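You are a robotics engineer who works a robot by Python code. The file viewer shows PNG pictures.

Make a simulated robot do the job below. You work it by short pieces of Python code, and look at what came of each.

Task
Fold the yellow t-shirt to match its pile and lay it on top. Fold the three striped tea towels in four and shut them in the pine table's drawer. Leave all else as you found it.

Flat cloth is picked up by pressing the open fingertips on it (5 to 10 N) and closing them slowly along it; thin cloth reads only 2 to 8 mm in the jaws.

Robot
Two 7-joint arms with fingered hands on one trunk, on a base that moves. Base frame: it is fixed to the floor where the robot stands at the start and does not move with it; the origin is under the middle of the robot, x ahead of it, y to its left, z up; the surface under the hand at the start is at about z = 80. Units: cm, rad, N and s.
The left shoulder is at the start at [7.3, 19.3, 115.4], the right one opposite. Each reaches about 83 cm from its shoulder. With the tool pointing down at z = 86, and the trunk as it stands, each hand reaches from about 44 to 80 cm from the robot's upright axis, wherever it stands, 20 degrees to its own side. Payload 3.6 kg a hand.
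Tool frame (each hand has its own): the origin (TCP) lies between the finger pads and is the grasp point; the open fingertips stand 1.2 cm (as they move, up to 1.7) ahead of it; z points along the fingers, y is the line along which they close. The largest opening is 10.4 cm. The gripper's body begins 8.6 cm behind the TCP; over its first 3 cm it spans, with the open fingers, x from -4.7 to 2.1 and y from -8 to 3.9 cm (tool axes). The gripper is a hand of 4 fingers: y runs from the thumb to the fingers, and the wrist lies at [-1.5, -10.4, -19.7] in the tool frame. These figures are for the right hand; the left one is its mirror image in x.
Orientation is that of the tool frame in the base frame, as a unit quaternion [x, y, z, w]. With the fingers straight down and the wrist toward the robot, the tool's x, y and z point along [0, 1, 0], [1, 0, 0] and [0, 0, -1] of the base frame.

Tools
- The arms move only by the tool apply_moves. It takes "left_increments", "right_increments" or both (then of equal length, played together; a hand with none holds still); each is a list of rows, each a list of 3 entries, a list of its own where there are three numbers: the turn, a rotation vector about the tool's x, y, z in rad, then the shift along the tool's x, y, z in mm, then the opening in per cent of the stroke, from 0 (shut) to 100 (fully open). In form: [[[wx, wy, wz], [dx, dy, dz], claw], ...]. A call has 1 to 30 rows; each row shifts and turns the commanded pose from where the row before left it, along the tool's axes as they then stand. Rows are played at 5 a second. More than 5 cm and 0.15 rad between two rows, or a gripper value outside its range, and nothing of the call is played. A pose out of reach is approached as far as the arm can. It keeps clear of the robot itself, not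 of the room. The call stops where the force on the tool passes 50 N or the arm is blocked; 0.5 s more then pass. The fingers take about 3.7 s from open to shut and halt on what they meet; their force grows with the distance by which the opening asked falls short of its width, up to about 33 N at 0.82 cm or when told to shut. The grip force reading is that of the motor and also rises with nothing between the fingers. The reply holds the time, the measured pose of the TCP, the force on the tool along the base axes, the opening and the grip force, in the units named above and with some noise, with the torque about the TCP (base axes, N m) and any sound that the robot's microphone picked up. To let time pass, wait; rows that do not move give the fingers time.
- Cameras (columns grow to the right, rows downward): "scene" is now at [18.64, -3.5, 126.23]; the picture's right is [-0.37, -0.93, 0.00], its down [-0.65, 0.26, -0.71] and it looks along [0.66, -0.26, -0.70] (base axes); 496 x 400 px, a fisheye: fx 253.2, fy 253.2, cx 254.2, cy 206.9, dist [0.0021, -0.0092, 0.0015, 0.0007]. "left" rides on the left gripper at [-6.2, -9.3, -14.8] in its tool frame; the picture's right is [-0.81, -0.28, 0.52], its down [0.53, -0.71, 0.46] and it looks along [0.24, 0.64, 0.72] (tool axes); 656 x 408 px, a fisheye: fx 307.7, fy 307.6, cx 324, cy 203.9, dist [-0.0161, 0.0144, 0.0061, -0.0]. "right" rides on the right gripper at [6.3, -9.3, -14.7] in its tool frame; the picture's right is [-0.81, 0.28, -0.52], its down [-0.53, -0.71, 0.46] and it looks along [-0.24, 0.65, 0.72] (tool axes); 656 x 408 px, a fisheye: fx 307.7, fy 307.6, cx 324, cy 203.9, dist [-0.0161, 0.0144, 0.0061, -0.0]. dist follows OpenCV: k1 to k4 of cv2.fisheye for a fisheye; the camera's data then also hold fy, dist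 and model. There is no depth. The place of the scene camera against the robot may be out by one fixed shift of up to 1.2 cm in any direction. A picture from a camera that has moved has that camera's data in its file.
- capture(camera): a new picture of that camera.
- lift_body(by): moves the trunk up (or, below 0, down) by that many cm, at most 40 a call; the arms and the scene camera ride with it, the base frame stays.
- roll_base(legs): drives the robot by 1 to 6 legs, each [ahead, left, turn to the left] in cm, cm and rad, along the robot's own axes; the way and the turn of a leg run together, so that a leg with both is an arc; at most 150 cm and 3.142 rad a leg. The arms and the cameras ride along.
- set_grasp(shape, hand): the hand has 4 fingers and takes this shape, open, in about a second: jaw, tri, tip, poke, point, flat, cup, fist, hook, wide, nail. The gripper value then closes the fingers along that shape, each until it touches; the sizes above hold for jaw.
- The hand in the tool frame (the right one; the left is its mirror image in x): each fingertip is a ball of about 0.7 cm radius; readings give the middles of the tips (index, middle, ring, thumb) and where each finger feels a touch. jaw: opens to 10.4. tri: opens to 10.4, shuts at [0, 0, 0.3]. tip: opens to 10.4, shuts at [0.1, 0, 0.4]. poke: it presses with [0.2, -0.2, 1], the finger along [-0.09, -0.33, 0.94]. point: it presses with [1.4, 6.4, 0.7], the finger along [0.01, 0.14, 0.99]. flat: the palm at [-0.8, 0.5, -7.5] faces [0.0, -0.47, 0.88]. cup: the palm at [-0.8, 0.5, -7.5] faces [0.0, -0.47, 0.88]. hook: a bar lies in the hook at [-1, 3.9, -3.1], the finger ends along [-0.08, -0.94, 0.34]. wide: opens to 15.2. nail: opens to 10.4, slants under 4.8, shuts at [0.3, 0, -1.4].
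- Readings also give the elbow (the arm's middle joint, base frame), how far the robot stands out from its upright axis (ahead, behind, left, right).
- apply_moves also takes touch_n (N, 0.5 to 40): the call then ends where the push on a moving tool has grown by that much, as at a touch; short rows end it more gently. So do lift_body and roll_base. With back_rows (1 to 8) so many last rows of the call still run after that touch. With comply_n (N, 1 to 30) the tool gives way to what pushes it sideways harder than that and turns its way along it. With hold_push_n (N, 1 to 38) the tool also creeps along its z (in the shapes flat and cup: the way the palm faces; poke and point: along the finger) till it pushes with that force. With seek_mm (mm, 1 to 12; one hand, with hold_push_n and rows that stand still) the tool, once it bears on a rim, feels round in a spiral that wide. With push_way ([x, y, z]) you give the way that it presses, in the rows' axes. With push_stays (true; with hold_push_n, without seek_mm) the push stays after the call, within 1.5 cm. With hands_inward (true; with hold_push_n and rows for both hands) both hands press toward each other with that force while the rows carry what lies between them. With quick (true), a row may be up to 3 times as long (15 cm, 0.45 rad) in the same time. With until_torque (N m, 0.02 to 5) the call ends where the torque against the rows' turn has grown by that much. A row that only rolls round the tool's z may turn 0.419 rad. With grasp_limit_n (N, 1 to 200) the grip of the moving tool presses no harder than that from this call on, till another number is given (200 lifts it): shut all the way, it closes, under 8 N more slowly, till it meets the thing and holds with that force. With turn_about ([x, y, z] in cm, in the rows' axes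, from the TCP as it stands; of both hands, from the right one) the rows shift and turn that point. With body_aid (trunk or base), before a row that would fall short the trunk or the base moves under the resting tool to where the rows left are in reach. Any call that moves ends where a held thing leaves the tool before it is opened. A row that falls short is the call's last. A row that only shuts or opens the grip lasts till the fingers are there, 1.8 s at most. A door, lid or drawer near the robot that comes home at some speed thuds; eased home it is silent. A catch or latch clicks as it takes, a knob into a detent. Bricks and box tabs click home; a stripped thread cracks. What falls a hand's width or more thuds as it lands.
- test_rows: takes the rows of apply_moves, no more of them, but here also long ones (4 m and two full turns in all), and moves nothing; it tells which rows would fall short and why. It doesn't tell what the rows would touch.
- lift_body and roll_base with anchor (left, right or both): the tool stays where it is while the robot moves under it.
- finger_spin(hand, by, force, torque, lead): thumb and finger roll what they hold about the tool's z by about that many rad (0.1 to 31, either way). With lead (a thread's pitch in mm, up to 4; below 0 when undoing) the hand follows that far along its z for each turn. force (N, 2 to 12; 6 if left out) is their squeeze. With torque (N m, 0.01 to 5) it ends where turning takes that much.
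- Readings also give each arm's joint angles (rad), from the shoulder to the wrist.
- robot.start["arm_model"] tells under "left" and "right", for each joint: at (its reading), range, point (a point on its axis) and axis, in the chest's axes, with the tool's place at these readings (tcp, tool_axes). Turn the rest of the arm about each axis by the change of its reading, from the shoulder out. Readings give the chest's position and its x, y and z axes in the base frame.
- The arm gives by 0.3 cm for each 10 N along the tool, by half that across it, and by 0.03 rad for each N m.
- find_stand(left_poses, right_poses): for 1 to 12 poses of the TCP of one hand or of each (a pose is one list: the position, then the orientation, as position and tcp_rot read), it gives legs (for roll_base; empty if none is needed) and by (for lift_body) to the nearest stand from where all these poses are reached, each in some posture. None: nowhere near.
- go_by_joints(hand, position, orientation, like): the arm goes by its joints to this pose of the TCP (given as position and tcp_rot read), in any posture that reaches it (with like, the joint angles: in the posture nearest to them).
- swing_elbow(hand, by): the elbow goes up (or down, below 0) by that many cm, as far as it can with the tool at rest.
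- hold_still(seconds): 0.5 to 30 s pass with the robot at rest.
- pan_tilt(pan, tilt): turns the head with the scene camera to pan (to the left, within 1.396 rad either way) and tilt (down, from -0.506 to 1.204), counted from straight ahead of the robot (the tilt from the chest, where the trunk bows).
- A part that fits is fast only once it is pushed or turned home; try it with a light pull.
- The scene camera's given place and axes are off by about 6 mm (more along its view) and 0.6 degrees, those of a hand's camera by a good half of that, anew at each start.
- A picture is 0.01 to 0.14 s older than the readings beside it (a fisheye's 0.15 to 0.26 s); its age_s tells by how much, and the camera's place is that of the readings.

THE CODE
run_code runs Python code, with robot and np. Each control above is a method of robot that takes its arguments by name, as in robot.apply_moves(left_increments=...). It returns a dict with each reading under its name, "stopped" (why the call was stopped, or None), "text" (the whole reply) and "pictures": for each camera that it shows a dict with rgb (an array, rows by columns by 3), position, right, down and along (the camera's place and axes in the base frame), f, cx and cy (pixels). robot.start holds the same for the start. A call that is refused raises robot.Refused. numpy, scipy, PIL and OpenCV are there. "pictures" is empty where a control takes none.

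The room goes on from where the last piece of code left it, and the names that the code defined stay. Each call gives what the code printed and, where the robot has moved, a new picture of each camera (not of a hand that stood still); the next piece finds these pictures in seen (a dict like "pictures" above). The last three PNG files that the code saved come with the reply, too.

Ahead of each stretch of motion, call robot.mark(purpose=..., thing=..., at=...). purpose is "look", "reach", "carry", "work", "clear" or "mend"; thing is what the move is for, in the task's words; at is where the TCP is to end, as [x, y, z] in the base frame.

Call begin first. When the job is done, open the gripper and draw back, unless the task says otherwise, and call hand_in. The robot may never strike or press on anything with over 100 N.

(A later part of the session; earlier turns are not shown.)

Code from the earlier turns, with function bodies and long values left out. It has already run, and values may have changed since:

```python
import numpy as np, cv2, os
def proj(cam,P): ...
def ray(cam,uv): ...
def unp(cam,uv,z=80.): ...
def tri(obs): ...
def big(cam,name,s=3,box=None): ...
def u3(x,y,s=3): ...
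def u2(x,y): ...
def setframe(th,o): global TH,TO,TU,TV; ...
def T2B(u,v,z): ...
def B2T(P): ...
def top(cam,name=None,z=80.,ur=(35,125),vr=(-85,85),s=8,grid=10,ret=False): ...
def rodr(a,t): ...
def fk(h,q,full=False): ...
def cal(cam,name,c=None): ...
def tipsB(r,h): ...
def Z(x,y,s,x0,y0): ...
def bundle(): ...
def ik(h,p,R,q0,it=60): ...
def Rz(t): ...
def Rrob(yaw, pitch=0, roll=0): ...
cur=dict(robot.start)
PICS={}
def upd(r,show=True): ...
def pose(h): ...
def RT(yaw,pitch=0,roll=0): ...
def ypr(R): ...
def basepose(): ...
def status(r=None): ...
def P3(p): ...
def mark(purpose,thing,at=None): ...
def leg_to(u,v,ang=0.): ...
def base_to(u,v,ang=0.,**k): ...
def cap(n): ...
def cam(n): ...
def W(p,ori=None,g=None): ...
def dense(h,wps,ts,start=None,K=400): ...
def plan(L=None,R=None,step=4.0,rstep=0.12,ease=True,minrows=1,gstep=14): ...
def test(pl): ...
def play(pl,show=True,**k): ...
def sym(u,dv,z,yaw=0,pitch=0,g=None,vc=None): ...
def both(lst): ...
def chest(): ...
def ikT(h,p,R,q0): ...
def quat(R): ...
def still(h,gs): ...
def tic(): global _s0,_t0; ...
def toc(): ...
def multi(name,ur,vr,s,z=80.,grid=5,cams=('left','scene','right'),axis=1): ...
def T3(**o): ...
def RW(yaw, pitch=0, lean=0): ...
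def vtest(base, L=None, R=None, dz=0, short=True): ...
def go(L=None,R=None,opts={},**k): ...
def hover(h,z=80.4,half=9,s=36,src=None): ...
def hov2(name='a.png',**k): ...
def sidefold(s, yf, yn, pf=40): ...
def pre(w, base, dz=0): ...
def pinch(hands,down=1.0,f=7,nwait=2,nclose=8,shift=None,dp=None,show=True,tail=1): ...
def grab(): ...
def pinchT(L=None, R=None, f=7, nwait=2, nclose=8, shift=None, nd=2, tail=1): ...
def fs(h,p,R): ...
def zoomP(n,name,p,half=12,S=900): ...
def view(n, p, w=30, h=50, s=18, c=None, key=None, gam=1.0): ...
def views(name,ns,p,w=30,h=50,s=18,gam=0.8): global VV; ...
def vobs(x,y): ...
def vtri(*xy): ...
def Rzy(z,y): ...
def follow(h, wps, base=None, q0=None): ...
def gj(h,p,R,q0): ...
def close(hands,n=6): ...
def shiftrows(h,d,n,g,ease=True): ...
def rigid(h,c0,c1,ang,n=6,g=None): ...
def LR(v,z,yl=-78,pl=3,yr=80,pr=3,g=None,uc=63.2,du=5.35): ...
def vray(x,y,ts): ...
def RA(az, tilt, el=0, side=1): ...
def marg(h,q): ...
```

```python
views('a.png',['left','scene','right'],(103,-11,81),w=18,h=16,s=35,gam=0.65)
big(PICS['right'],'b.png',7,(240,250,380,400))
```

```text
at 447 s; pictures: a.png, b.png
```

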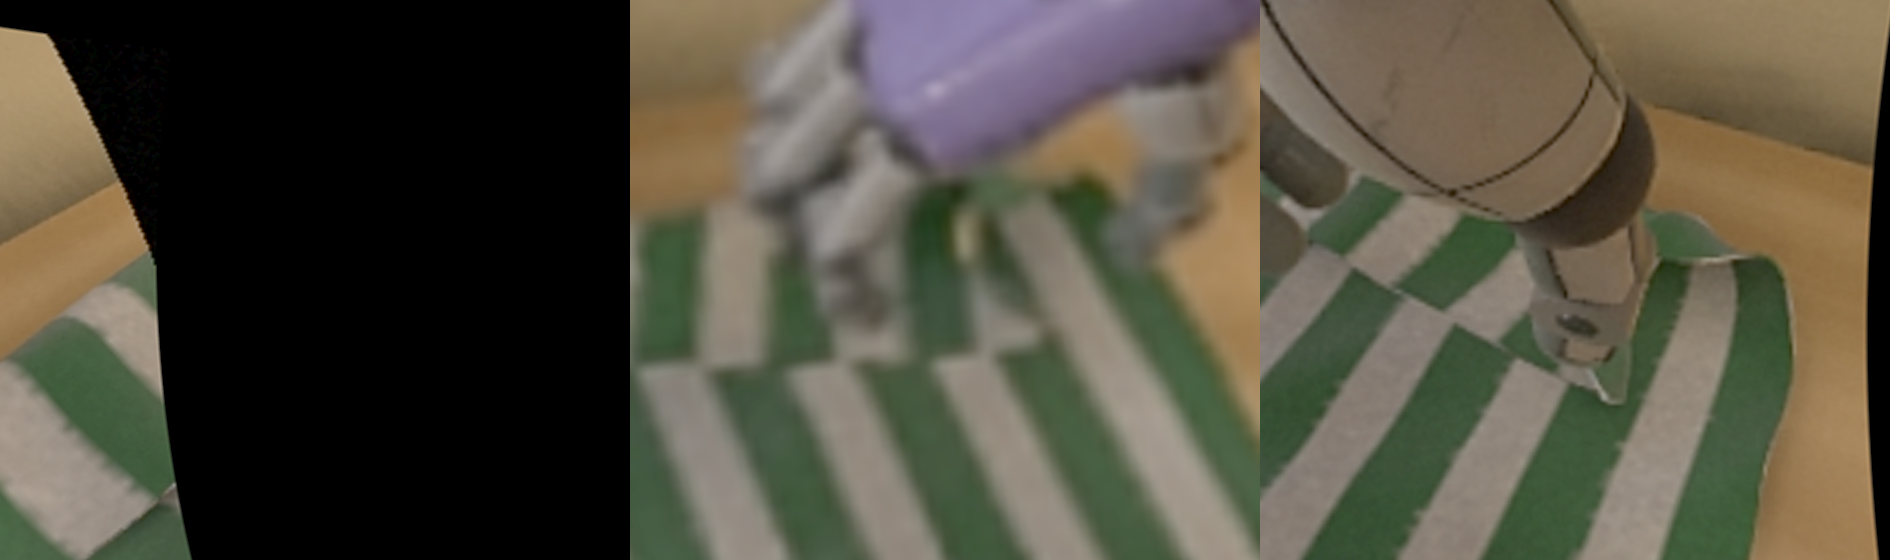

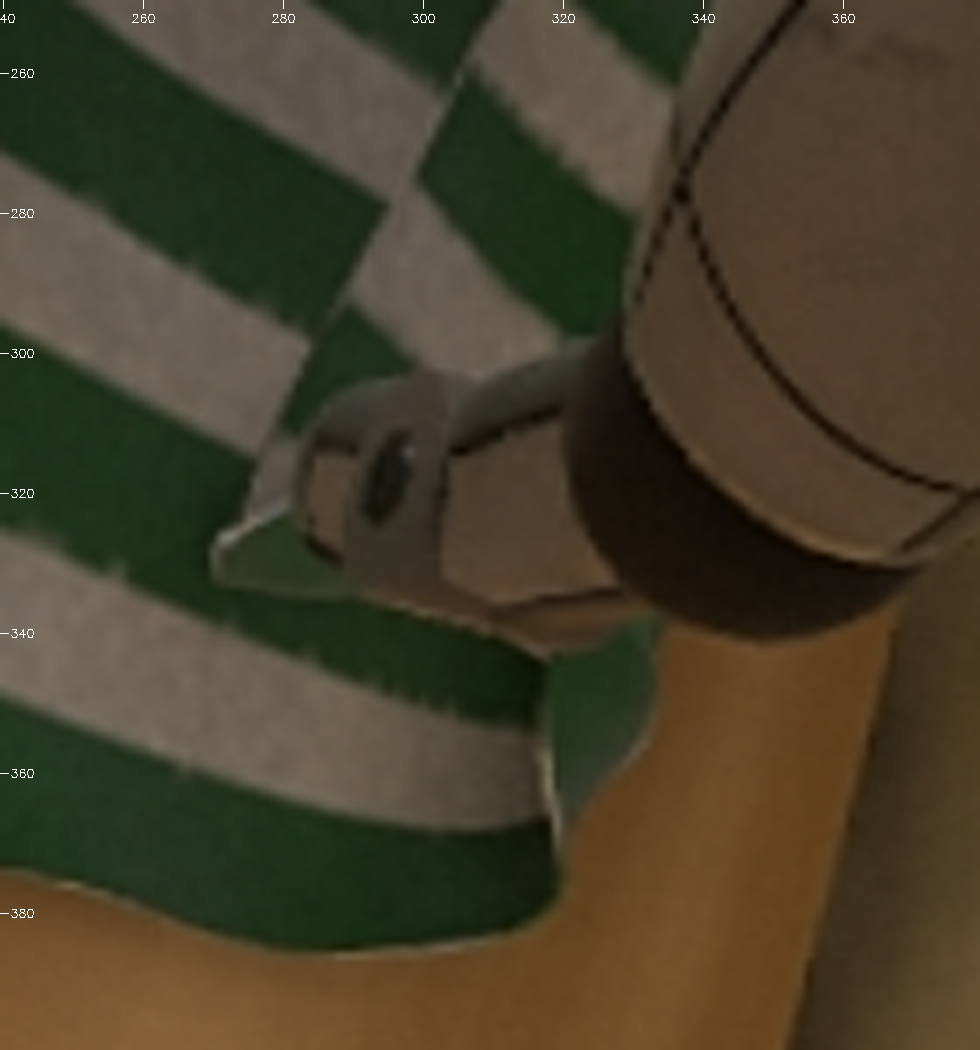

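```python
vtri((1045,330),(1618,402)); vtri((965,212),(1660,260)); vtri((1095,182),(1775,262)); vtri((975,352),(1560,378)); vtri((915,358),(1505,345)); vtri((835,362),(1452,322)); vtri((1000,290),(1632,335))
```

```text
[100.5 -13.6  80.3] [[0.6, 1.3], [4.9, 0.1]]
[106.2 -12.4  80.2] [[0.2, 1.2], [3.8, 0.5]]
[105.4 -16.   81.8] [[-0.0, -0.1], [-0.2, -0.0]]
[101.  -11.6  79.6] [[0.4, 1.0], [3.3, 0.1]]
[101.   -9.8  79.8] [[0.2, 0.5], [1.8, 0.1]]
[101.6  -7.6  79.4] [[0.3, 1.0], [3.2, 0.3]]
[103.2 -12.8  79.7] [[0.3, 0.9], [3.0, 0.2]]
at 447 s; pictures: none, as the robot has not moved
```

```python
tic()
mark('reach','green striped tea towel',(101.8,-11.4,81.4))
Rg=RW(90,20)@rodr(np.array([1.,0,0]),-np.radians(1.0))
go(R=[W((100,-12.8,85),Rg,37),W((101.2,-13.0,82.5),Rg,37)],step=2.5,gstep=10)
pinchT(R=((101.5,-13.0,81.7),None),f=2.5,shift={'right':1.7},nd=2,nwait=3,nclose=7)
toc()
```

```text
L [107.   16.4  83. ] ypr [ 5. 24. -2.] w 0.38 gf 11.9 F [-0.1 -0.   0. ] q [1.75, 0.45, -1.61, 1.04, 0.27, -0.66, 1.45] elb [ 65.  31. 106.]
  R [101.2 -12.9  82.5] ypr [ 91.   1. -20.] w 3.81 gf 0.0 F [-0.1 -0.7  0.5] q [1.77, 0.19, -0.92, 0.27, 1.66, -1.18, -1.88] elb [ 68. -22. 107.]
  base [ 3.0246e+01  8.3500e-01 -9.0000e-03] t 448.1 chest [ 35.9   0.7 116.2]
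  L [107.   16.4  83. ] ypr [ 5. 24. -2.] w 0.38 gf 12.2 F [0.1 0.  0.1] q [1.75, 0.45, -1.61, 1.04, 0.27, -0.66, 1.45] elb [ 65.  31. 106.]
  R [101.2 -12.9  82.2] ypr [ 91.   1. -20.] w 3.91 gf 0.1 F [ 0.  -0.6  0.5] q [1.78, 0.18, -0.91, 0.24, 1.66, -1.17, -1.9] elb [ 68. -22. 108.]
  base [ 3.0246e+01  8.3500e-01 -9.0000e-03] t 448.7 chest [ 35.9   0.7 116.2]
right_increments [[0.63, 2.71, 0.33], [-1.11, 2.69, 0.37], [-2.79, 2.58, -0.02], [0.0, -2.66, 0.21]]
wall 16 s for sim 2.1 s; now 06:38
at 449 s; pictures: scene, right
```

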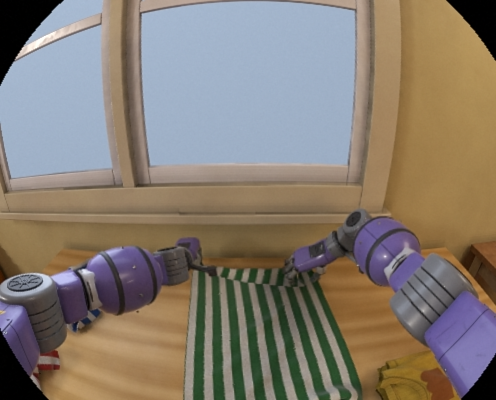

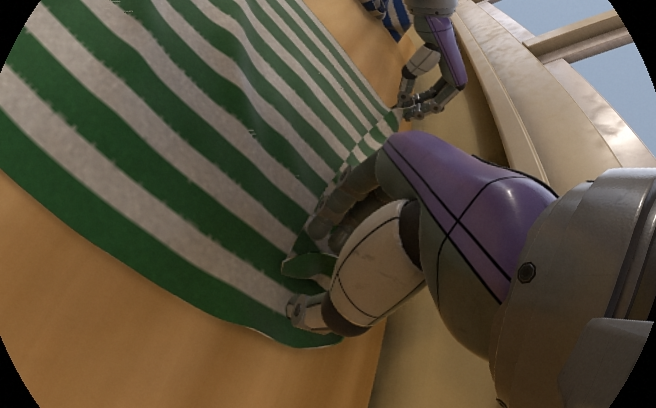

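```python
grab(); tic()
big(PICS['right'],'b.png',7,(250,200,380,350))
Rg=RW(88,32)@rodr(np.array([1.,0,0]),-np.radians(1.0))
go(R=[W((101.5,-12.7,81.6),Rg,37)],step=1.0,rstep=0.08)
pl={'right_increments':[[[0,0,0],[0,1.2,0],round(37*(1-(i+1)/6),1)] for i in range(6)]+[[[0,0,0],[0,0,0],0]]}
play(pl); print(cur['right_fingertips'])
toc()
```

```text
L [107.   16.4  83. ] ypr [ 5. 24. -2.] w 0.38 gf 11.9 F [-0.1  0.2  0.3] q [1.75, 0.45, -1.61, 1.04, 0.27, -0.66, 1.45] elb [ 65.  31. 106.]
  R [101.6 -12.7  81.7] ypr [ 89.   2. -32.] w 3.77 gf 0.0 F [-0.3 -0.   0.5] q [1.55, 0.41, -0.92, 0.83, 1.59, -0.91, -1.7] elb [ 64. -29. 102.]
  base [ 3.0246e+01  8.3500e-01 -9.0000e-03] t 449.8 chest [ 35.9   0.7 116.2]
  L [107.   16.4  83. ] ypr [ 5. 24. -2.] w 0.38 gf 11.9 F [-0.1  0.1  0.3] q [1.75, 0.45, -1.61, 1.04, 0.27, -0.66, 1.45] elb [ 65.  31. 106.]
  R [101.6 -12.1  81.6] ypr [ 89.   2. -32.] w 0.0 gf 0.0 F [-0.2 -0.2  0.5] q [1.55, 0.4, -0.92, 0.83, 1.58, -0.91, -1.69] elb [ 64. -29. 102.]
  base [ 3.0246e+01  8.3500e-01 -9.0000e-03] t 451.6 chest [ 35.9   0.7 116.2]
[[0.62, 0.69, 0.47], [-1.11, 0.39, 0.44], [-2.76, -0.04, 0.01], [-0.01, -0.89, 0.3]]
wall 27 s for sim 2.9 s; now 06:38
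at 452 s; pictures: scene, right, b.png
```

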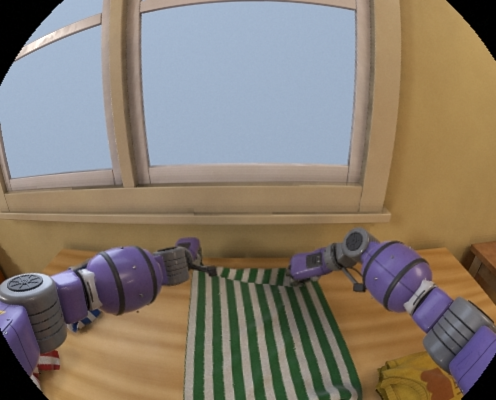

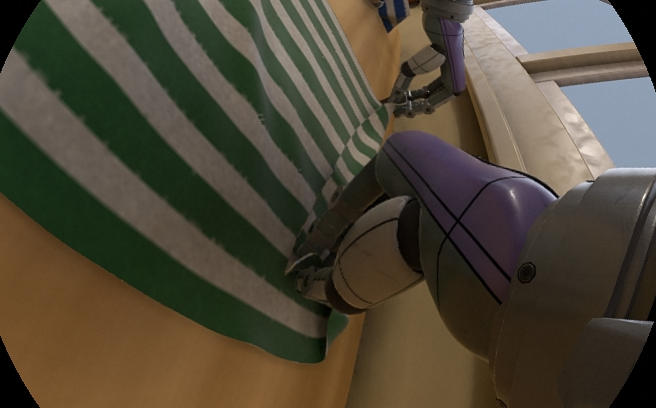

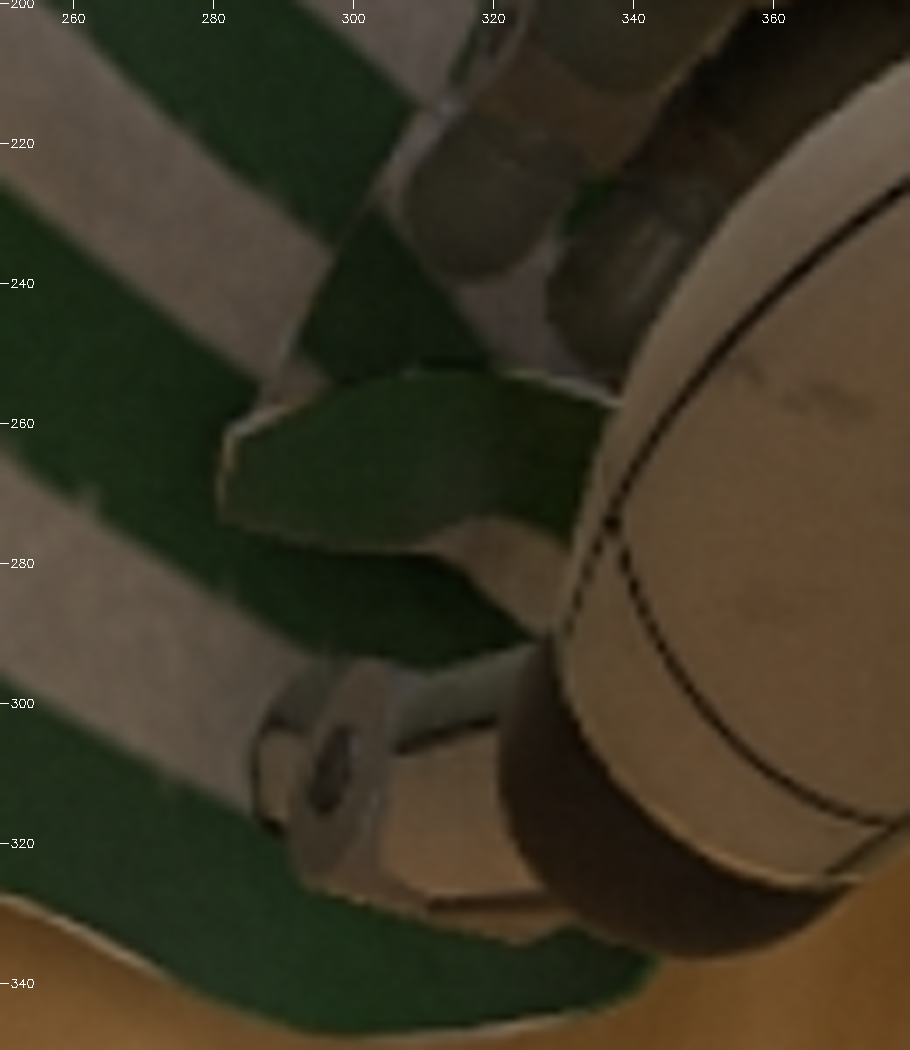

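```python
grab(); tic()
big(PICS['right'],'b.png',7,(250,200,380,350))
r=play(still('right',[0,0]))
print('\n'.join(x for x in r['text'].split('\n') if x.startswith('right') ))
toc()
```

```text
L [107.   16.4  83. ] ypr [ 5. 24. -2.] w 0.38 gf 12.2 F [-0.1 -0.   0.2] q [1.75, 0.45, -1.61, 1.04, 0.27, -0.66, 1.45] elb [ 65.  31. 106.]
  R [101.6 -12.1  81.6] ypr [ 89.   2. -32.] w 0.0 gf 12.3 F [-0.4 -0.1  0.7] q [1.55, 0.4, -0.92, 0.83, 1.58, -0.91, -1.69] elb [ 64. -29. 102.]
  base [ 3.0246e+01  8.3500e-01 -9.0000e-03] t 452.5 chest [ 35.9   0.7 116.2]
right_position: [91.08, -46.69, 81.63]
right_tcp_rot: [0.185, 0.944, -0.036, 0.272]
right_contact_force: [-0.4, 0.0, 0.7]
right_mean force: [-0.28, -0.18, 0.84]
right_ft_torque: [0.0, 0.01, -0.02]
right_gripper_width: 0.0
right_finger_force: 12.3
right_shape: jaw
right_fingertips: [[0.56, 0.59, 0.53], [-1.17, 0.13, 0.52], [-2.77, -0.16, -0.02], [0.02, -0.89, 0.4]]
right_joint angles: [1.553, 0.403, -0.923, 0.833, 1.58, -0.906, -1.688]
right_elbow: [50.1, -49.1, 101.8]
right joints allow a turn about the tool's z of: [3.491, -0.349]
wall 7 s for sim 0.9 s; now 06:39
at 453 s; pictures: scene, b.png
```

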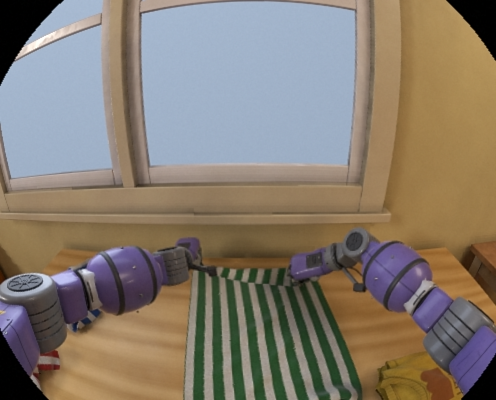

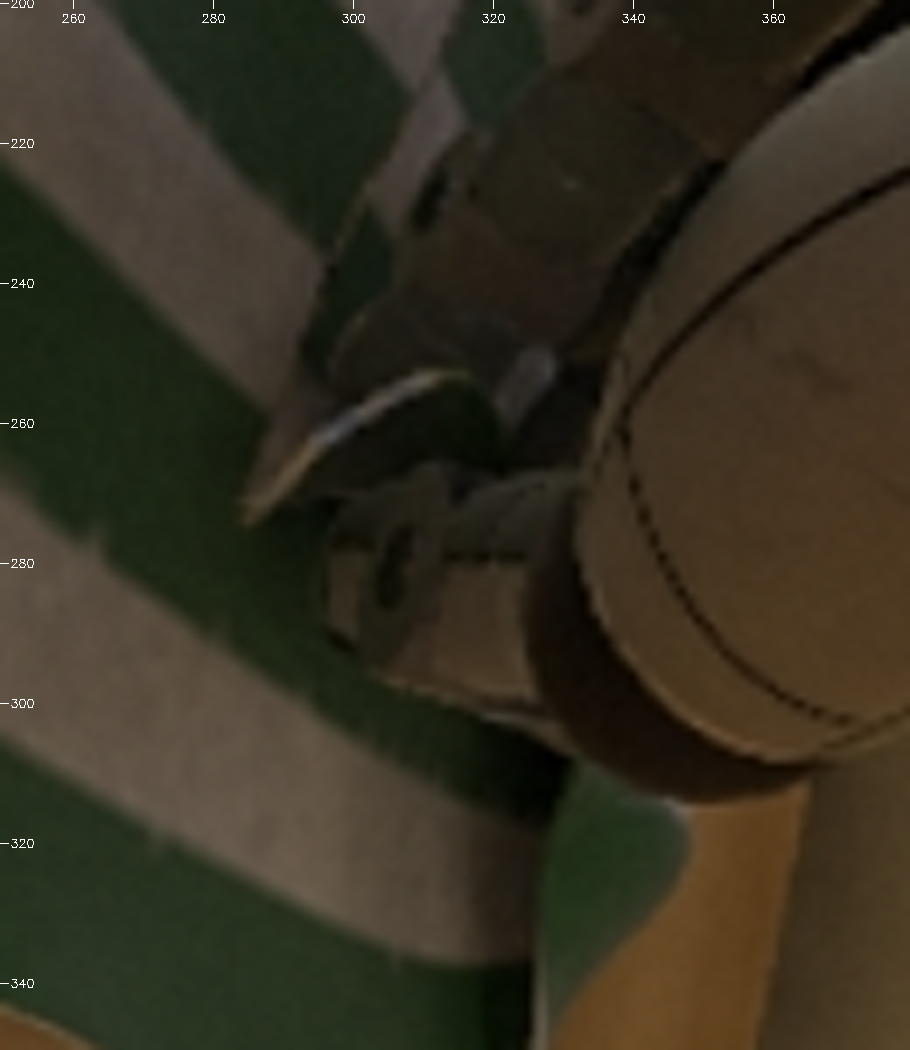

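```python
tic()
mark('work','green striped tea towel',(82,-16,101))
r=upd(robot.pan_tilt(pan=0,tilt=0.95),False)
go(L=[W((102,15.7,91),RW(5,24)),W((90,14.4,100.5),RW(6,24))],R=[W((102,-14.2,90),RW(85,28)),W((93.5,-16.2,100.5),RW(80,20))],step=2.8)
u0,v0,a0=basepose()
base_to(u0-12,v0-1.2,a0)
toc()
```

```text
L [ 90.1  14.2 100.5] ypr [ 6. 24. -2.] w 0.38 gf 11.9 F [ 0.1 -1.4  0. ] q [2.03, 0.83, -1.55, 2.09, 0.48, -1.36, 1.49] elb [ 61.  41. 114.]
  R [ 93.4 -16.2 100.4] ypr [ 80.   3. -20.] w 0.0 gf 12.3 F [-0.2  1.1  0. ] q [1.76, 0.74, -0.92, 1.41, 1.6, -1.25, -0.97] elb [ 61. -38. 109.]
  base [ 3.0246e+01  8.3500e-01 -9.0000e-03] t 456.4 chest [ 35.9   0.7 116.2]
  L [ 78.5  12.9 100.6] ypr [ 6. 24. -2.] w 0.38 gf 11.9 F [-0.  -1.4 -0.2] q [2.04, 0.83, -1.55, 2.09, 0.49, -1.36, 1.49] elb [ 49.  40. 114.]
  R [ 81.8 -17.5 100.5] ypr [ 80.   3. -20.] w 0.0 gf 11.6 F [-0.7  1.   0.5] q [1.76, 0.74, -0.92, 1.41, 1.6, -1.25, -0.97] elb [ 50. -39. 109.]
  base [18.368 -0.987  0.   ] t 458.1 chest [ 24.3  -0.6 116.2]
wall 47 s for sim 5.6 s; now 06:40
at 458 s; pictures: scene, right, left
```

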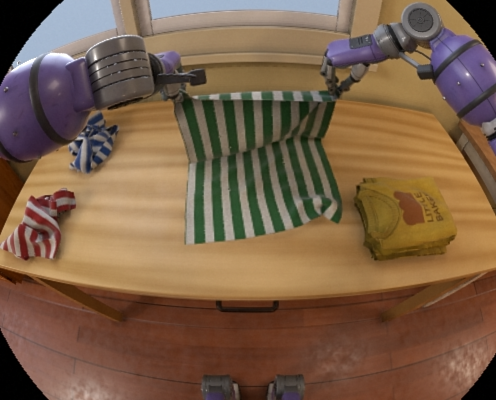

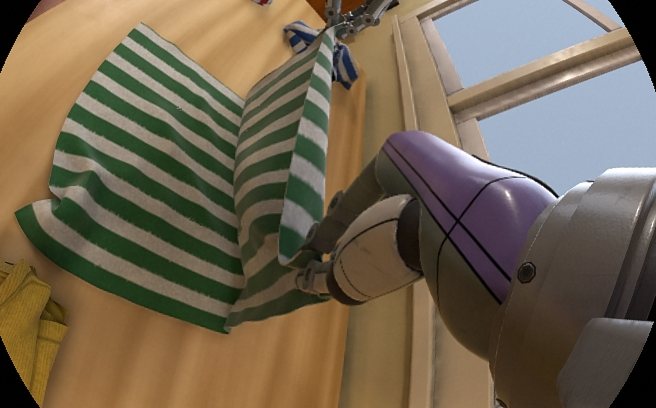

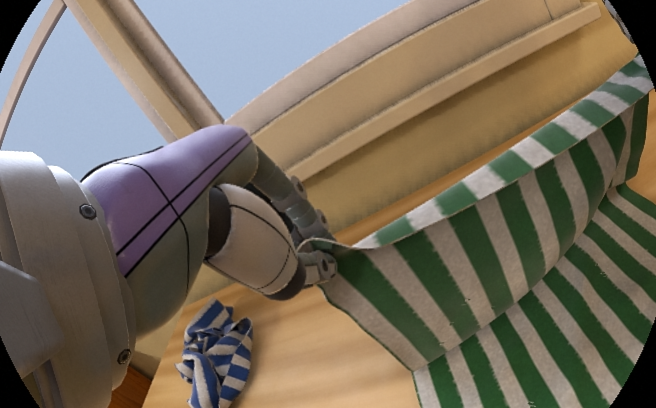

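```python
grab(); tic()
multi('a.png',(48,96),(-28,24),14,80.3,cams=('scene','right'))
toc()
```

```text
wall 0 s for sim 0.0 s; now 06:40
at 458 s; pictures: a.png
```

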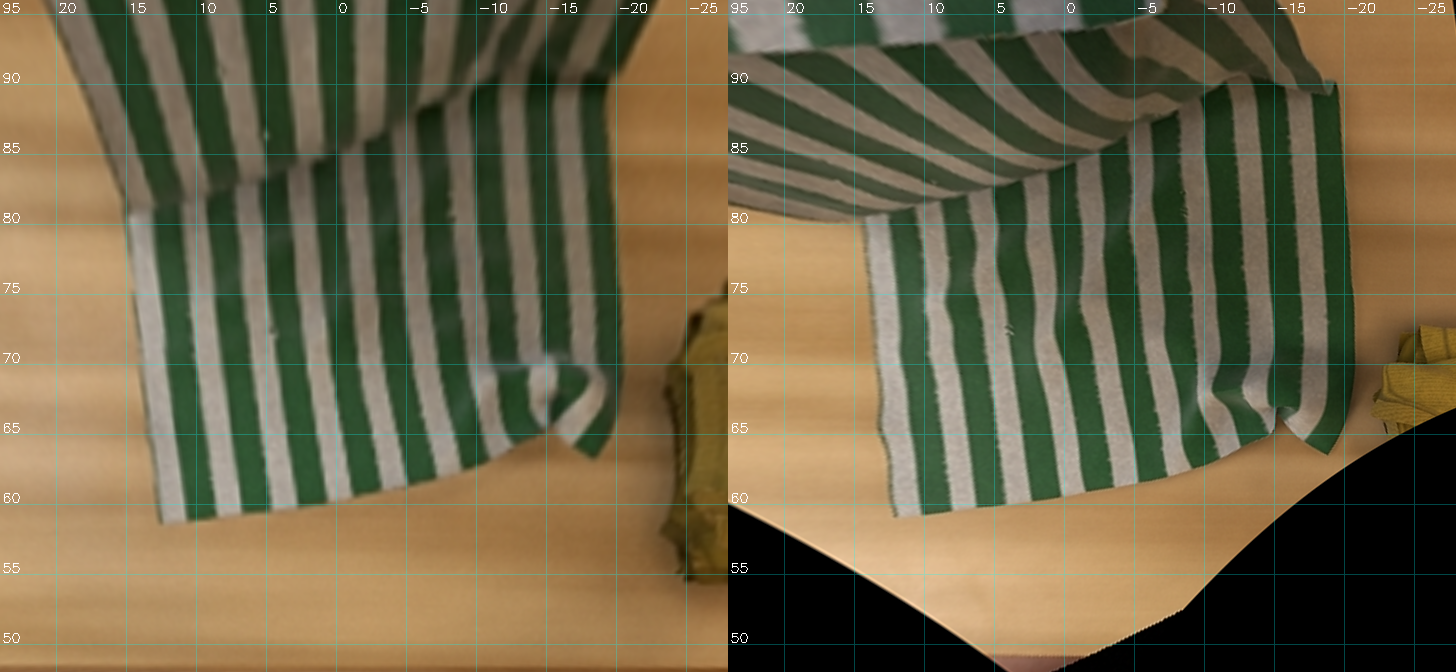

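```python
tic()
mark('work','green striped tea towel',(64.8,-17.9,83.8))
Rg=RW(62,15)@rodr(np.array([1.,0,0]),np.radians(8))
go(L=[W((69,11.9,94),RW(6,28)),W((62.2,11.2,86),RW(6,33)),W((60.6,11,82.8),RW(6,35))],R=[W((72.5,-18.2,94.5),RW(72,18)),W((66.2,-18.2,87),Rg),W((64.8,-18,83.8),Rg)],step=2.6)
toc()
```

```text
L [60.6 11.  82.8] ypr [ 7. 35. -4.] w 0.38 gf 11.9 F [ 0.1 -0.1  0. ] q [1.5, 0.79, -2.01, 2.39, -0.55, -1.78, 1.93] elb [ 45.  39. 101.]
  R [ 64.8 -18.   83.7] ypr [ 61.  -1. -13.] w 0.0 gf 12.1 F [-0.5 -0.5  0.2] q [1.27, 1.13, -1.04, 2.15, 1.05, -0.91, -0.16] elb [ 38. -47. 105.]
  base [18.331 -1.001  0.   ] t 461.6 chest [ 24.4  -0.6 116.2]
wall 34 s for sim 3.5 s; now 06:41
at 462 s; pictures: scene, right, left
```

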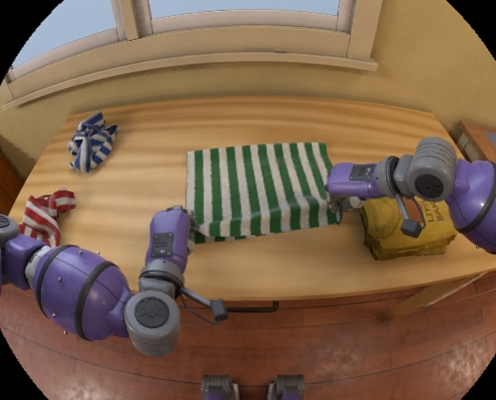

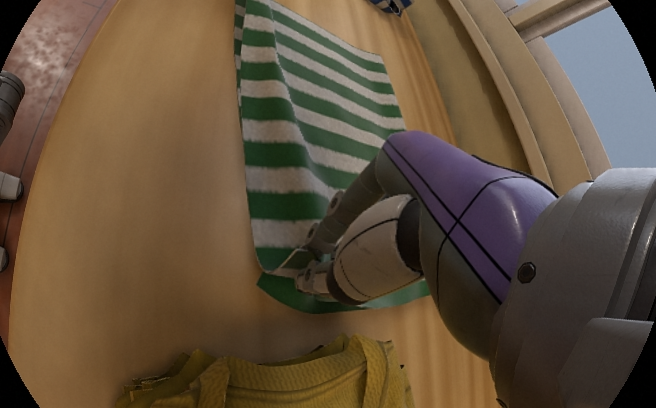

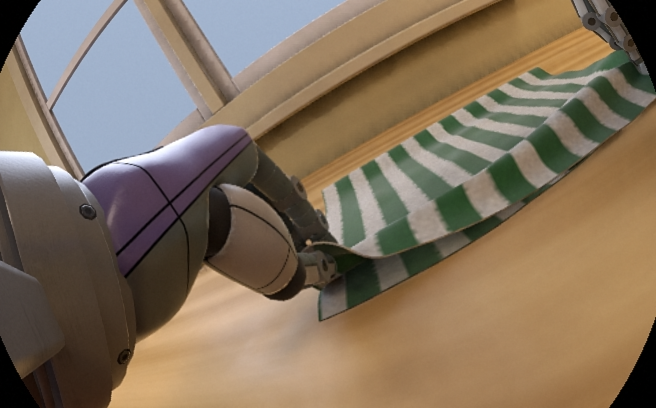

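```python
tic()
mark('clear','green striped tea towel',(80,11,87))
go(L=[W((60.4,11,82.6),RW(6,35),20),W((57.8,11,83.2),RW(6,30),24),W((57.5,12,87.5),RW(-12,18),26),W((60,12,89),RT(-45,6),26),W((62.5,11.5,87),RT(-78,3),26)],
   R=[W((65,-17.3,83.5),Rg,18),W((65.2,-16.8,85.5),Rg,22),W((68,-13,90),RW(65,12),26),W((75,-1,91),RW(70,10),26),W((79.5,11,88),RW(78,8),26)],step=3.2,rstep=0.13,gstep=7)
toc()
```

```text
NOT PLAYED: left hand would fall short: row 5, 6, 7, 8, 9, 10, 11 (row 5: joint 4 at its end (1 is at the shoulder); short by 0.6 cm and 0.035 rad; another posture of the arm reaches the last pose; with body_aid the robot looks for a place from which the rows are in reach)
Traceback (most recent call last):
  File "code211", line 3, in <module>
    go(L=[W((60.4,11,82.6),RW(6,35),20),W((57.8,11,83.2),RW(6,30),24),W((57.5,12,87.5),RW(-12,18),26),W((60,12,89),RT(-45,6),26),W((62.5,11.5,87),RT(-78,3),26)],
    ~~^^^^^^^^^^^^^^^^^^^^^^^^^^^^^^^^^^^^^^^^^^^^^^^^^^^^^^^^^^^^^^^^^^^^^^^^^^^^^^^^^^^^^^^^^^^^^^^^^^^^^^^^^^^^^^^^^^^^^^^^^^^^^^^^^^^^^^^^^^^^^^^^^^^^^^^^^^^
  File "code32", line 5, in go
    print('NOT PLAYED:',' || '.join(x[:300] for x in r['text'].split('\n') if 'fingertips' not in x)); raise RuntimeError('short')
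                                                                                                       ^^^^^^^^^^^^^^^^^^^^^^^^^^^
RuntimeError: short
at 462 s; pictures: scene
```

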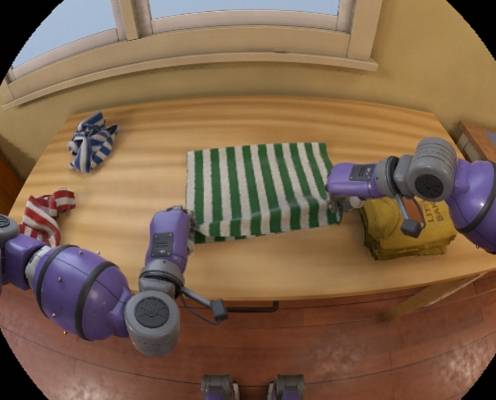

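```python
grab(); tic()
multi('a.png',(54,94),(-25,20),14,80.5)
toc()
```

```text
wall 0 s for sim 0.0 s; now 06:41
at 462 s; pictures: a.png
```

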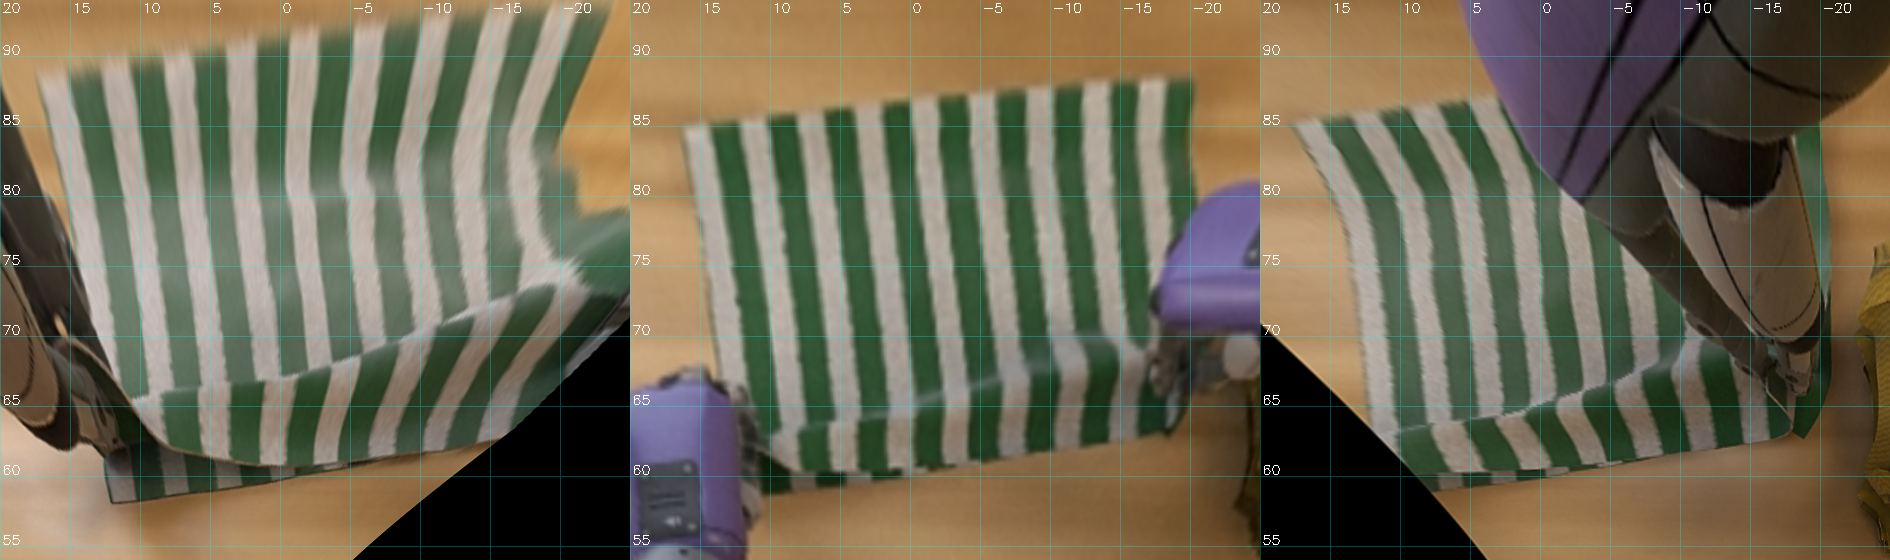

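```python
tic()
mark('clear','green striped tea towel',(80,11,87))
go(L=[W((60.2,11,82.5),RW(6,33),20),W((58.2,11.2,82.8),RW(2,22),24),W((58.5,13,87),RW(-20,10),26),W((60.5,13,89),RT(-50,5),26),W((62.5,12,87),RT(-78,3),26)],
   R=[W((65,-17.3,83.5),Rg,18),W((65.2,-16.8,85.5),Rg,22),W((68,-13,90),RW(65,12),26),W((75,-1,91),RW(70,10),26),W((79.5,11,88),RW(78,8),26)],step=3.2,rstep=0.13,gstep=7)
toc()
```

```text
NOT PLAYED: left hand would fall short: row 6, 7, 8, 9, 10, 11 (row 6: joint 4 at its end (1 is at the shoulder); short by 0.9 cm and 0.105 rad; another posture of the arm reaches the last pose; with body_aid the robot looks for a place from which the rows are in reach)
Traceback (most recent call last):
  File "code213", line 3, in <module>
    go(L=[W((60.2,11,82.5),RW(6,33),20),W((58.2,11.2,82.8),RW(2,22),24),W((58.5,13,87),RW(-20,10),26),W((60.5,13,89),RT(-50,5),26),W((62.5,12,87),RT(-78,3),26)],
    ~~^^^^^^^^^^^^^^^^^^^^^^^^^^^^^^^^^^^^^^^^^^^^^^^^^^^^^^^^^^^^^^^^^^^^^^^^^^^^^^^^^^^^^^^^^^^^^^^^^^^^^^^^^^^^^^^^^^^^^^^^^^^^^^^^^^^^^^^^^^^^^^^^^^^^^^^^^^^
  File "code32", line 5, in go
    print('NOT PLAYED:',' || '.join(x[:300] for x in r['text'].split('\n') if 'fingertips' not in x)); raise RuntimeError('short')
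                                                                                                       ^^^^^^^^^^^^^^^^^^^^^^^^^^^
RuntimeError: short
at 462 s; pictures: scene
```

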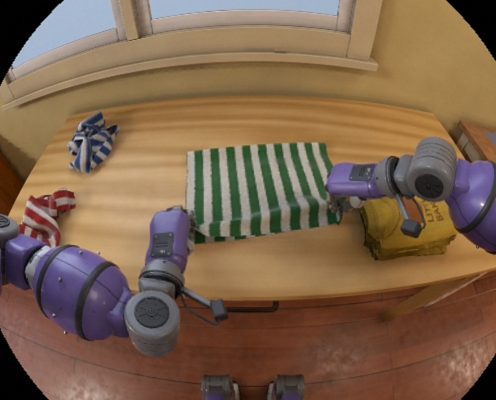

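```python
tic()
mark('clear','green striped tea towel',(80,11,87))
go(L=[W((60.2,11.1,82.5),RW(4,33),20),W((59.5,14.5,82.6),RW(-10,24),24),W((60.5,16,84.5),RW(-38,10),26),W((62,14.5,87),RT(-62,4),26),W((62.5,12.5,87),RT(-78,3),26)],
   R=[W((65,-17.3,83.5),Rg,18),W((65.2,-16.8,85.5),Rg,22),W((68,-13,90),RW(65,12),26),W((75,-1,91),RW(70,10),26),W((79.5,11,88),RW(78,8),26)],step=3.2,rstep=0.13,gstep=7)
toc()
```

```text
L [62.6 12.5 87. ] ypr [-78.   3.  -0.] w 2.53 gf 0.1 F [-0.1  0.1  0.1] q [2.2, 1.06, -2.02, 2.01, 1.92, -0.63, -0.68] elb [ 44.  45. 116.]
  R [79.5 11.1 88. ] ypr [78.  2. -8.] w 2.86 gf 0.0 F [-0.1 -0.6  0.4] q [1.7, 0.08, -1.12, 1.08, 1.26, -1.08, -0.59] elb [ 56. -20. 104.]
  base [18.331 -1.001  0.   ] t 465.7 chest [ 24.4  -0.6 116.1]
wall 22 s for sim 4.1 s; now 06:42
at 466 s; pictures: scene, right, left
```

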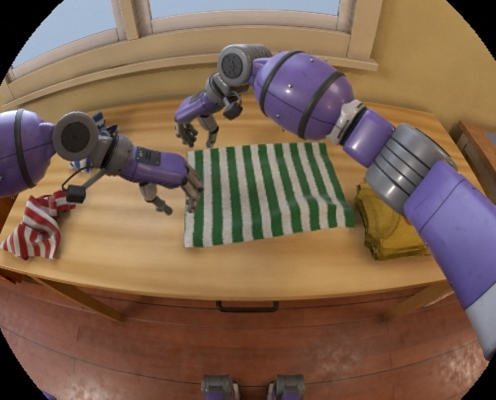

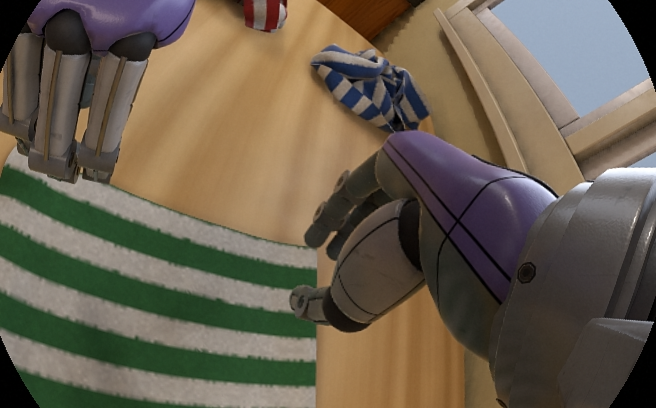

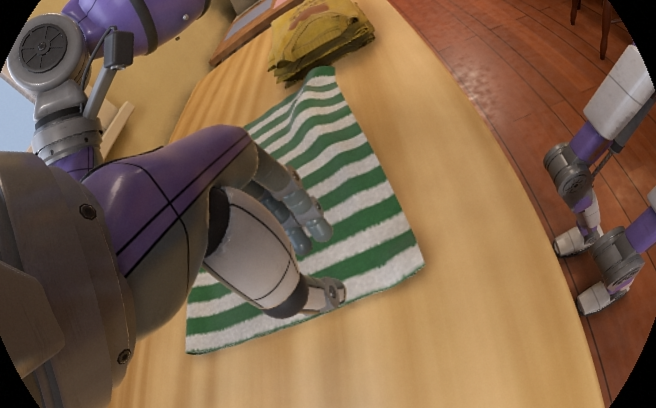

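```python
grab(); tic()
multi('a.png',(54,94),(-25,20),14,80.5)
toc()
```

```text
wall 0 s for sim 0.0 s; now 06:42
at 466 s; pictures: a.png
```

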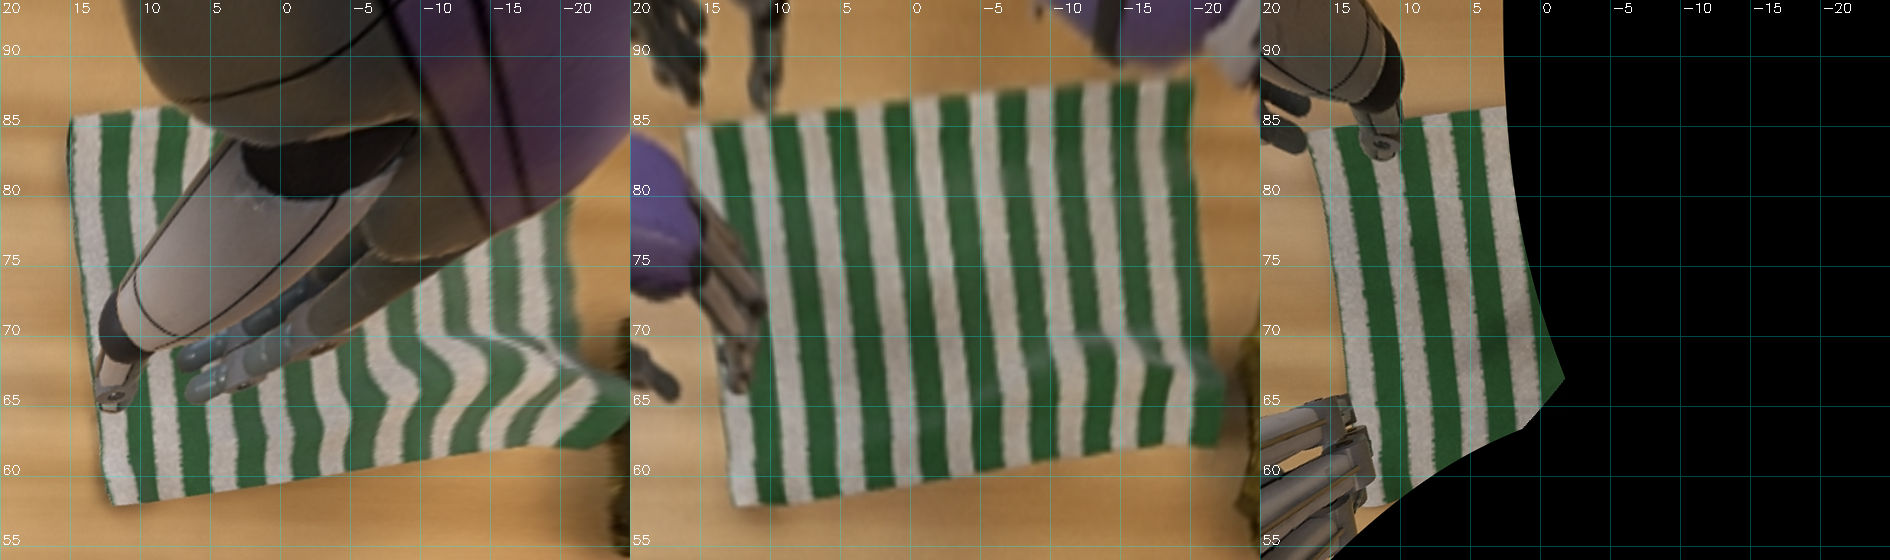

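```python
tic()
mark('reach','green striped tea towel',(61.5,10.9,81.2))
go(L=[W((61.5,10.9,83),RT(-82,3),26)],R=[W((80.2,12.9,83),RW(90,8)@rodr(np.array([1.,0,0]),-np.radians(3)),26)],step=2.5)
pinchT(L=((61.5,10.9,81.7),None),R=((80.3,12.9,81.7),None),nd=2,nwait=2,nclose=7,tail=2)
toc()
```

```text
L [61.5 10.9 83. ] ypr [-82.   3.   0.] w 2.53 gf 0.2 F [-0.2  0.2  0. ] q [2.12, 0.99, -2.06, 1.99, 1.89, -0.54, -0.75] elb [ 45.  43. 115.]
  R [80.2 12.9 82.9] ypr [90.  3. -8.] w 2.86 gf 0.1 F [-0.4 -0.6  0. ] q [1.7, -0.08, -1.16, 0.67, 1.52, -1.03, -1.1] elb [ 55. -15. 105.]
  base [18.331 -1.001  0.   ] t 467.0 chest [ 24.4  -0.6 116.2]
  L [61.5 10.7 81.2] ypr [-82.   3.   0.] w 0.85 gf 11.7 F [ 0.  -1.3  8.7] q [2.06, 0.97, -2.05, 1.95, 1.88, -0.51, -0.77] elb [ 46.  43. 114.]
  R [80.4 13.  81.2] ypr [90.  3. -8.] w 0.5 gf 12.0 F [-1.1  0.8  7.6] q [1.68, -0.12, -1.13, 0.57, 1.53, -1.01, -1.18] elb [ 55. -13. 104.]
  base [18.321 -1.004  0.   ] t 471.1 chest [ 24.3  -0.6 116.2]
left_increments [[-0.6, 1.02, 0.38], [1.1, 1.0, 0.3], [2.68, 0.91, 0.07], [0.02, -0.79, 0.12]]
right_increments [[0.53, 0.83, 0.3], [-1.08, 0.61, 0.24], [-2.78, 0.47, -0.09], [-0.01, -0.17, -0.02]]
wall 43 s for sim 5.4 s; now 06:43
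at 471 s; pictures: scene, right, left
```

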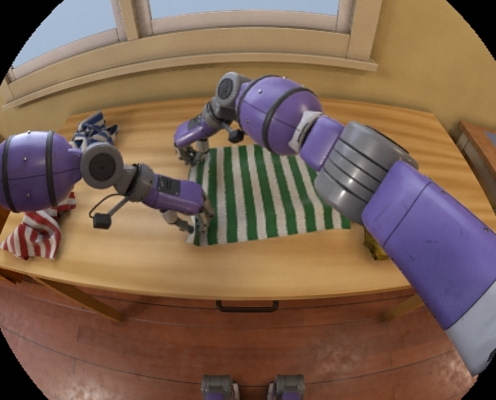

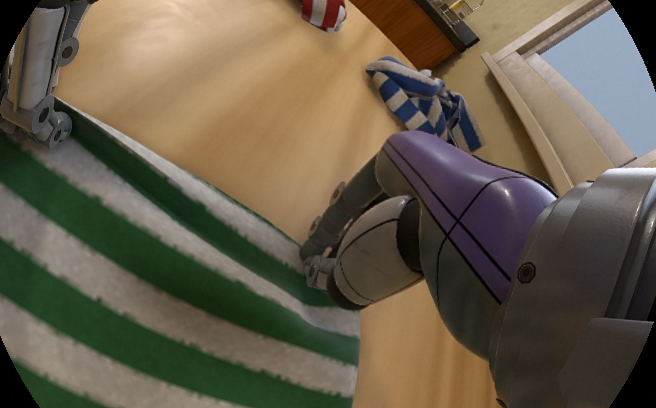

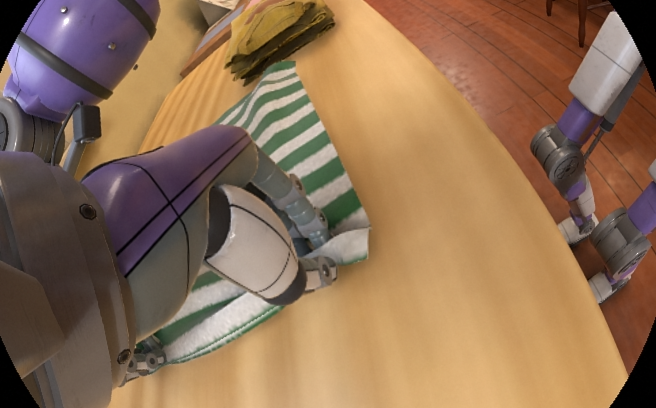

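```python
tic()
mark('work','green striped tea towel',(60.5,21,85))
go(L=[W((61.4,11,85),RT(-82,3))],R=[W((80.4,13.1,85),RW(88,10))],step=2.5)
u0,v0,a0=basepose()
base_to(u0-0.8,v0+10,a0)
toc()
```

```text
STOPPED: stopped in row 3 (right hand): the held thing left the tool; the commanded pose is now the measured one
  L [61.4 11.1 84.2] ypr [-82.   3.  -0.] w 0.69 gf 11.6 F [-0.1 -0.1 -0.2] q [2.14, 1.01, -2.04, 2.01, 1.89, -0.58, -0.73] elb [ 45.  44. 115.]
  R [80.4 13.  84.1] ypr [88.  0. -9.] w 0.0 gf 9.7 F [-0.4 -0.4  0.1] q [1.77, -0.05, -1.31, 0.75, 1.57, -0.97, -0.96] elb [ 56. -16. 106.]
  base [18.327 -0.991  0.   ] t 472.3 chest [ 24.4  -0.6 116.1]
  L [60.6 21.  84.2] ypr [-82.   3.  -0.] w 0.69 gf 11.5 F [-0.1 -0.  -0.2] q [2.14, 1.01, -2.04, 2.0, 1.89, -0.58, -0.73] elb [ 44.  54. 115.]
  R [79.7 22.8 84.2] ypr [ 88.   0. -10.] w 0.0 gf 3.3 F [-0.4 -0.3  0.2] q [1.77, -0.05, -1.31, 0.76, 1.57, -0.97, -0.96] elb [ 55.  -6. 106.]
  base [ 1.7982e+01  8.8310e+00 -4.0000e-03] t 474.3 chest [ 23.6   9.3 116.1]
wall 32 s for sim 3.2 s; now 06:44
at 474 s; pictures: scene, right, left
```

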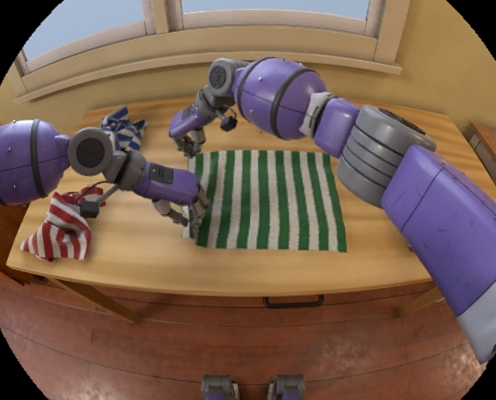

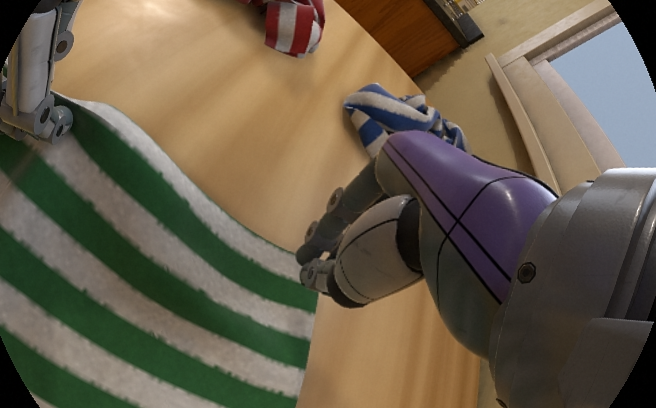

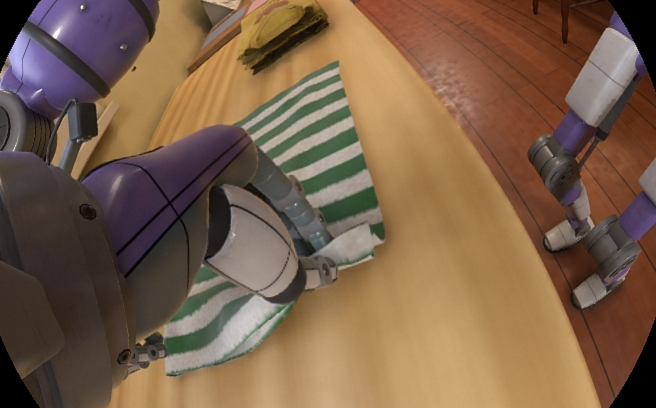

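```python
grab(); tic()
multi('a.png',(52,92),(-18,28),14,80.5,cams=('left','scene'))
toc()
```

```text
wall 0 s for sim 0.0 s; now 06:44
at 474 s; pictures: a.png
```

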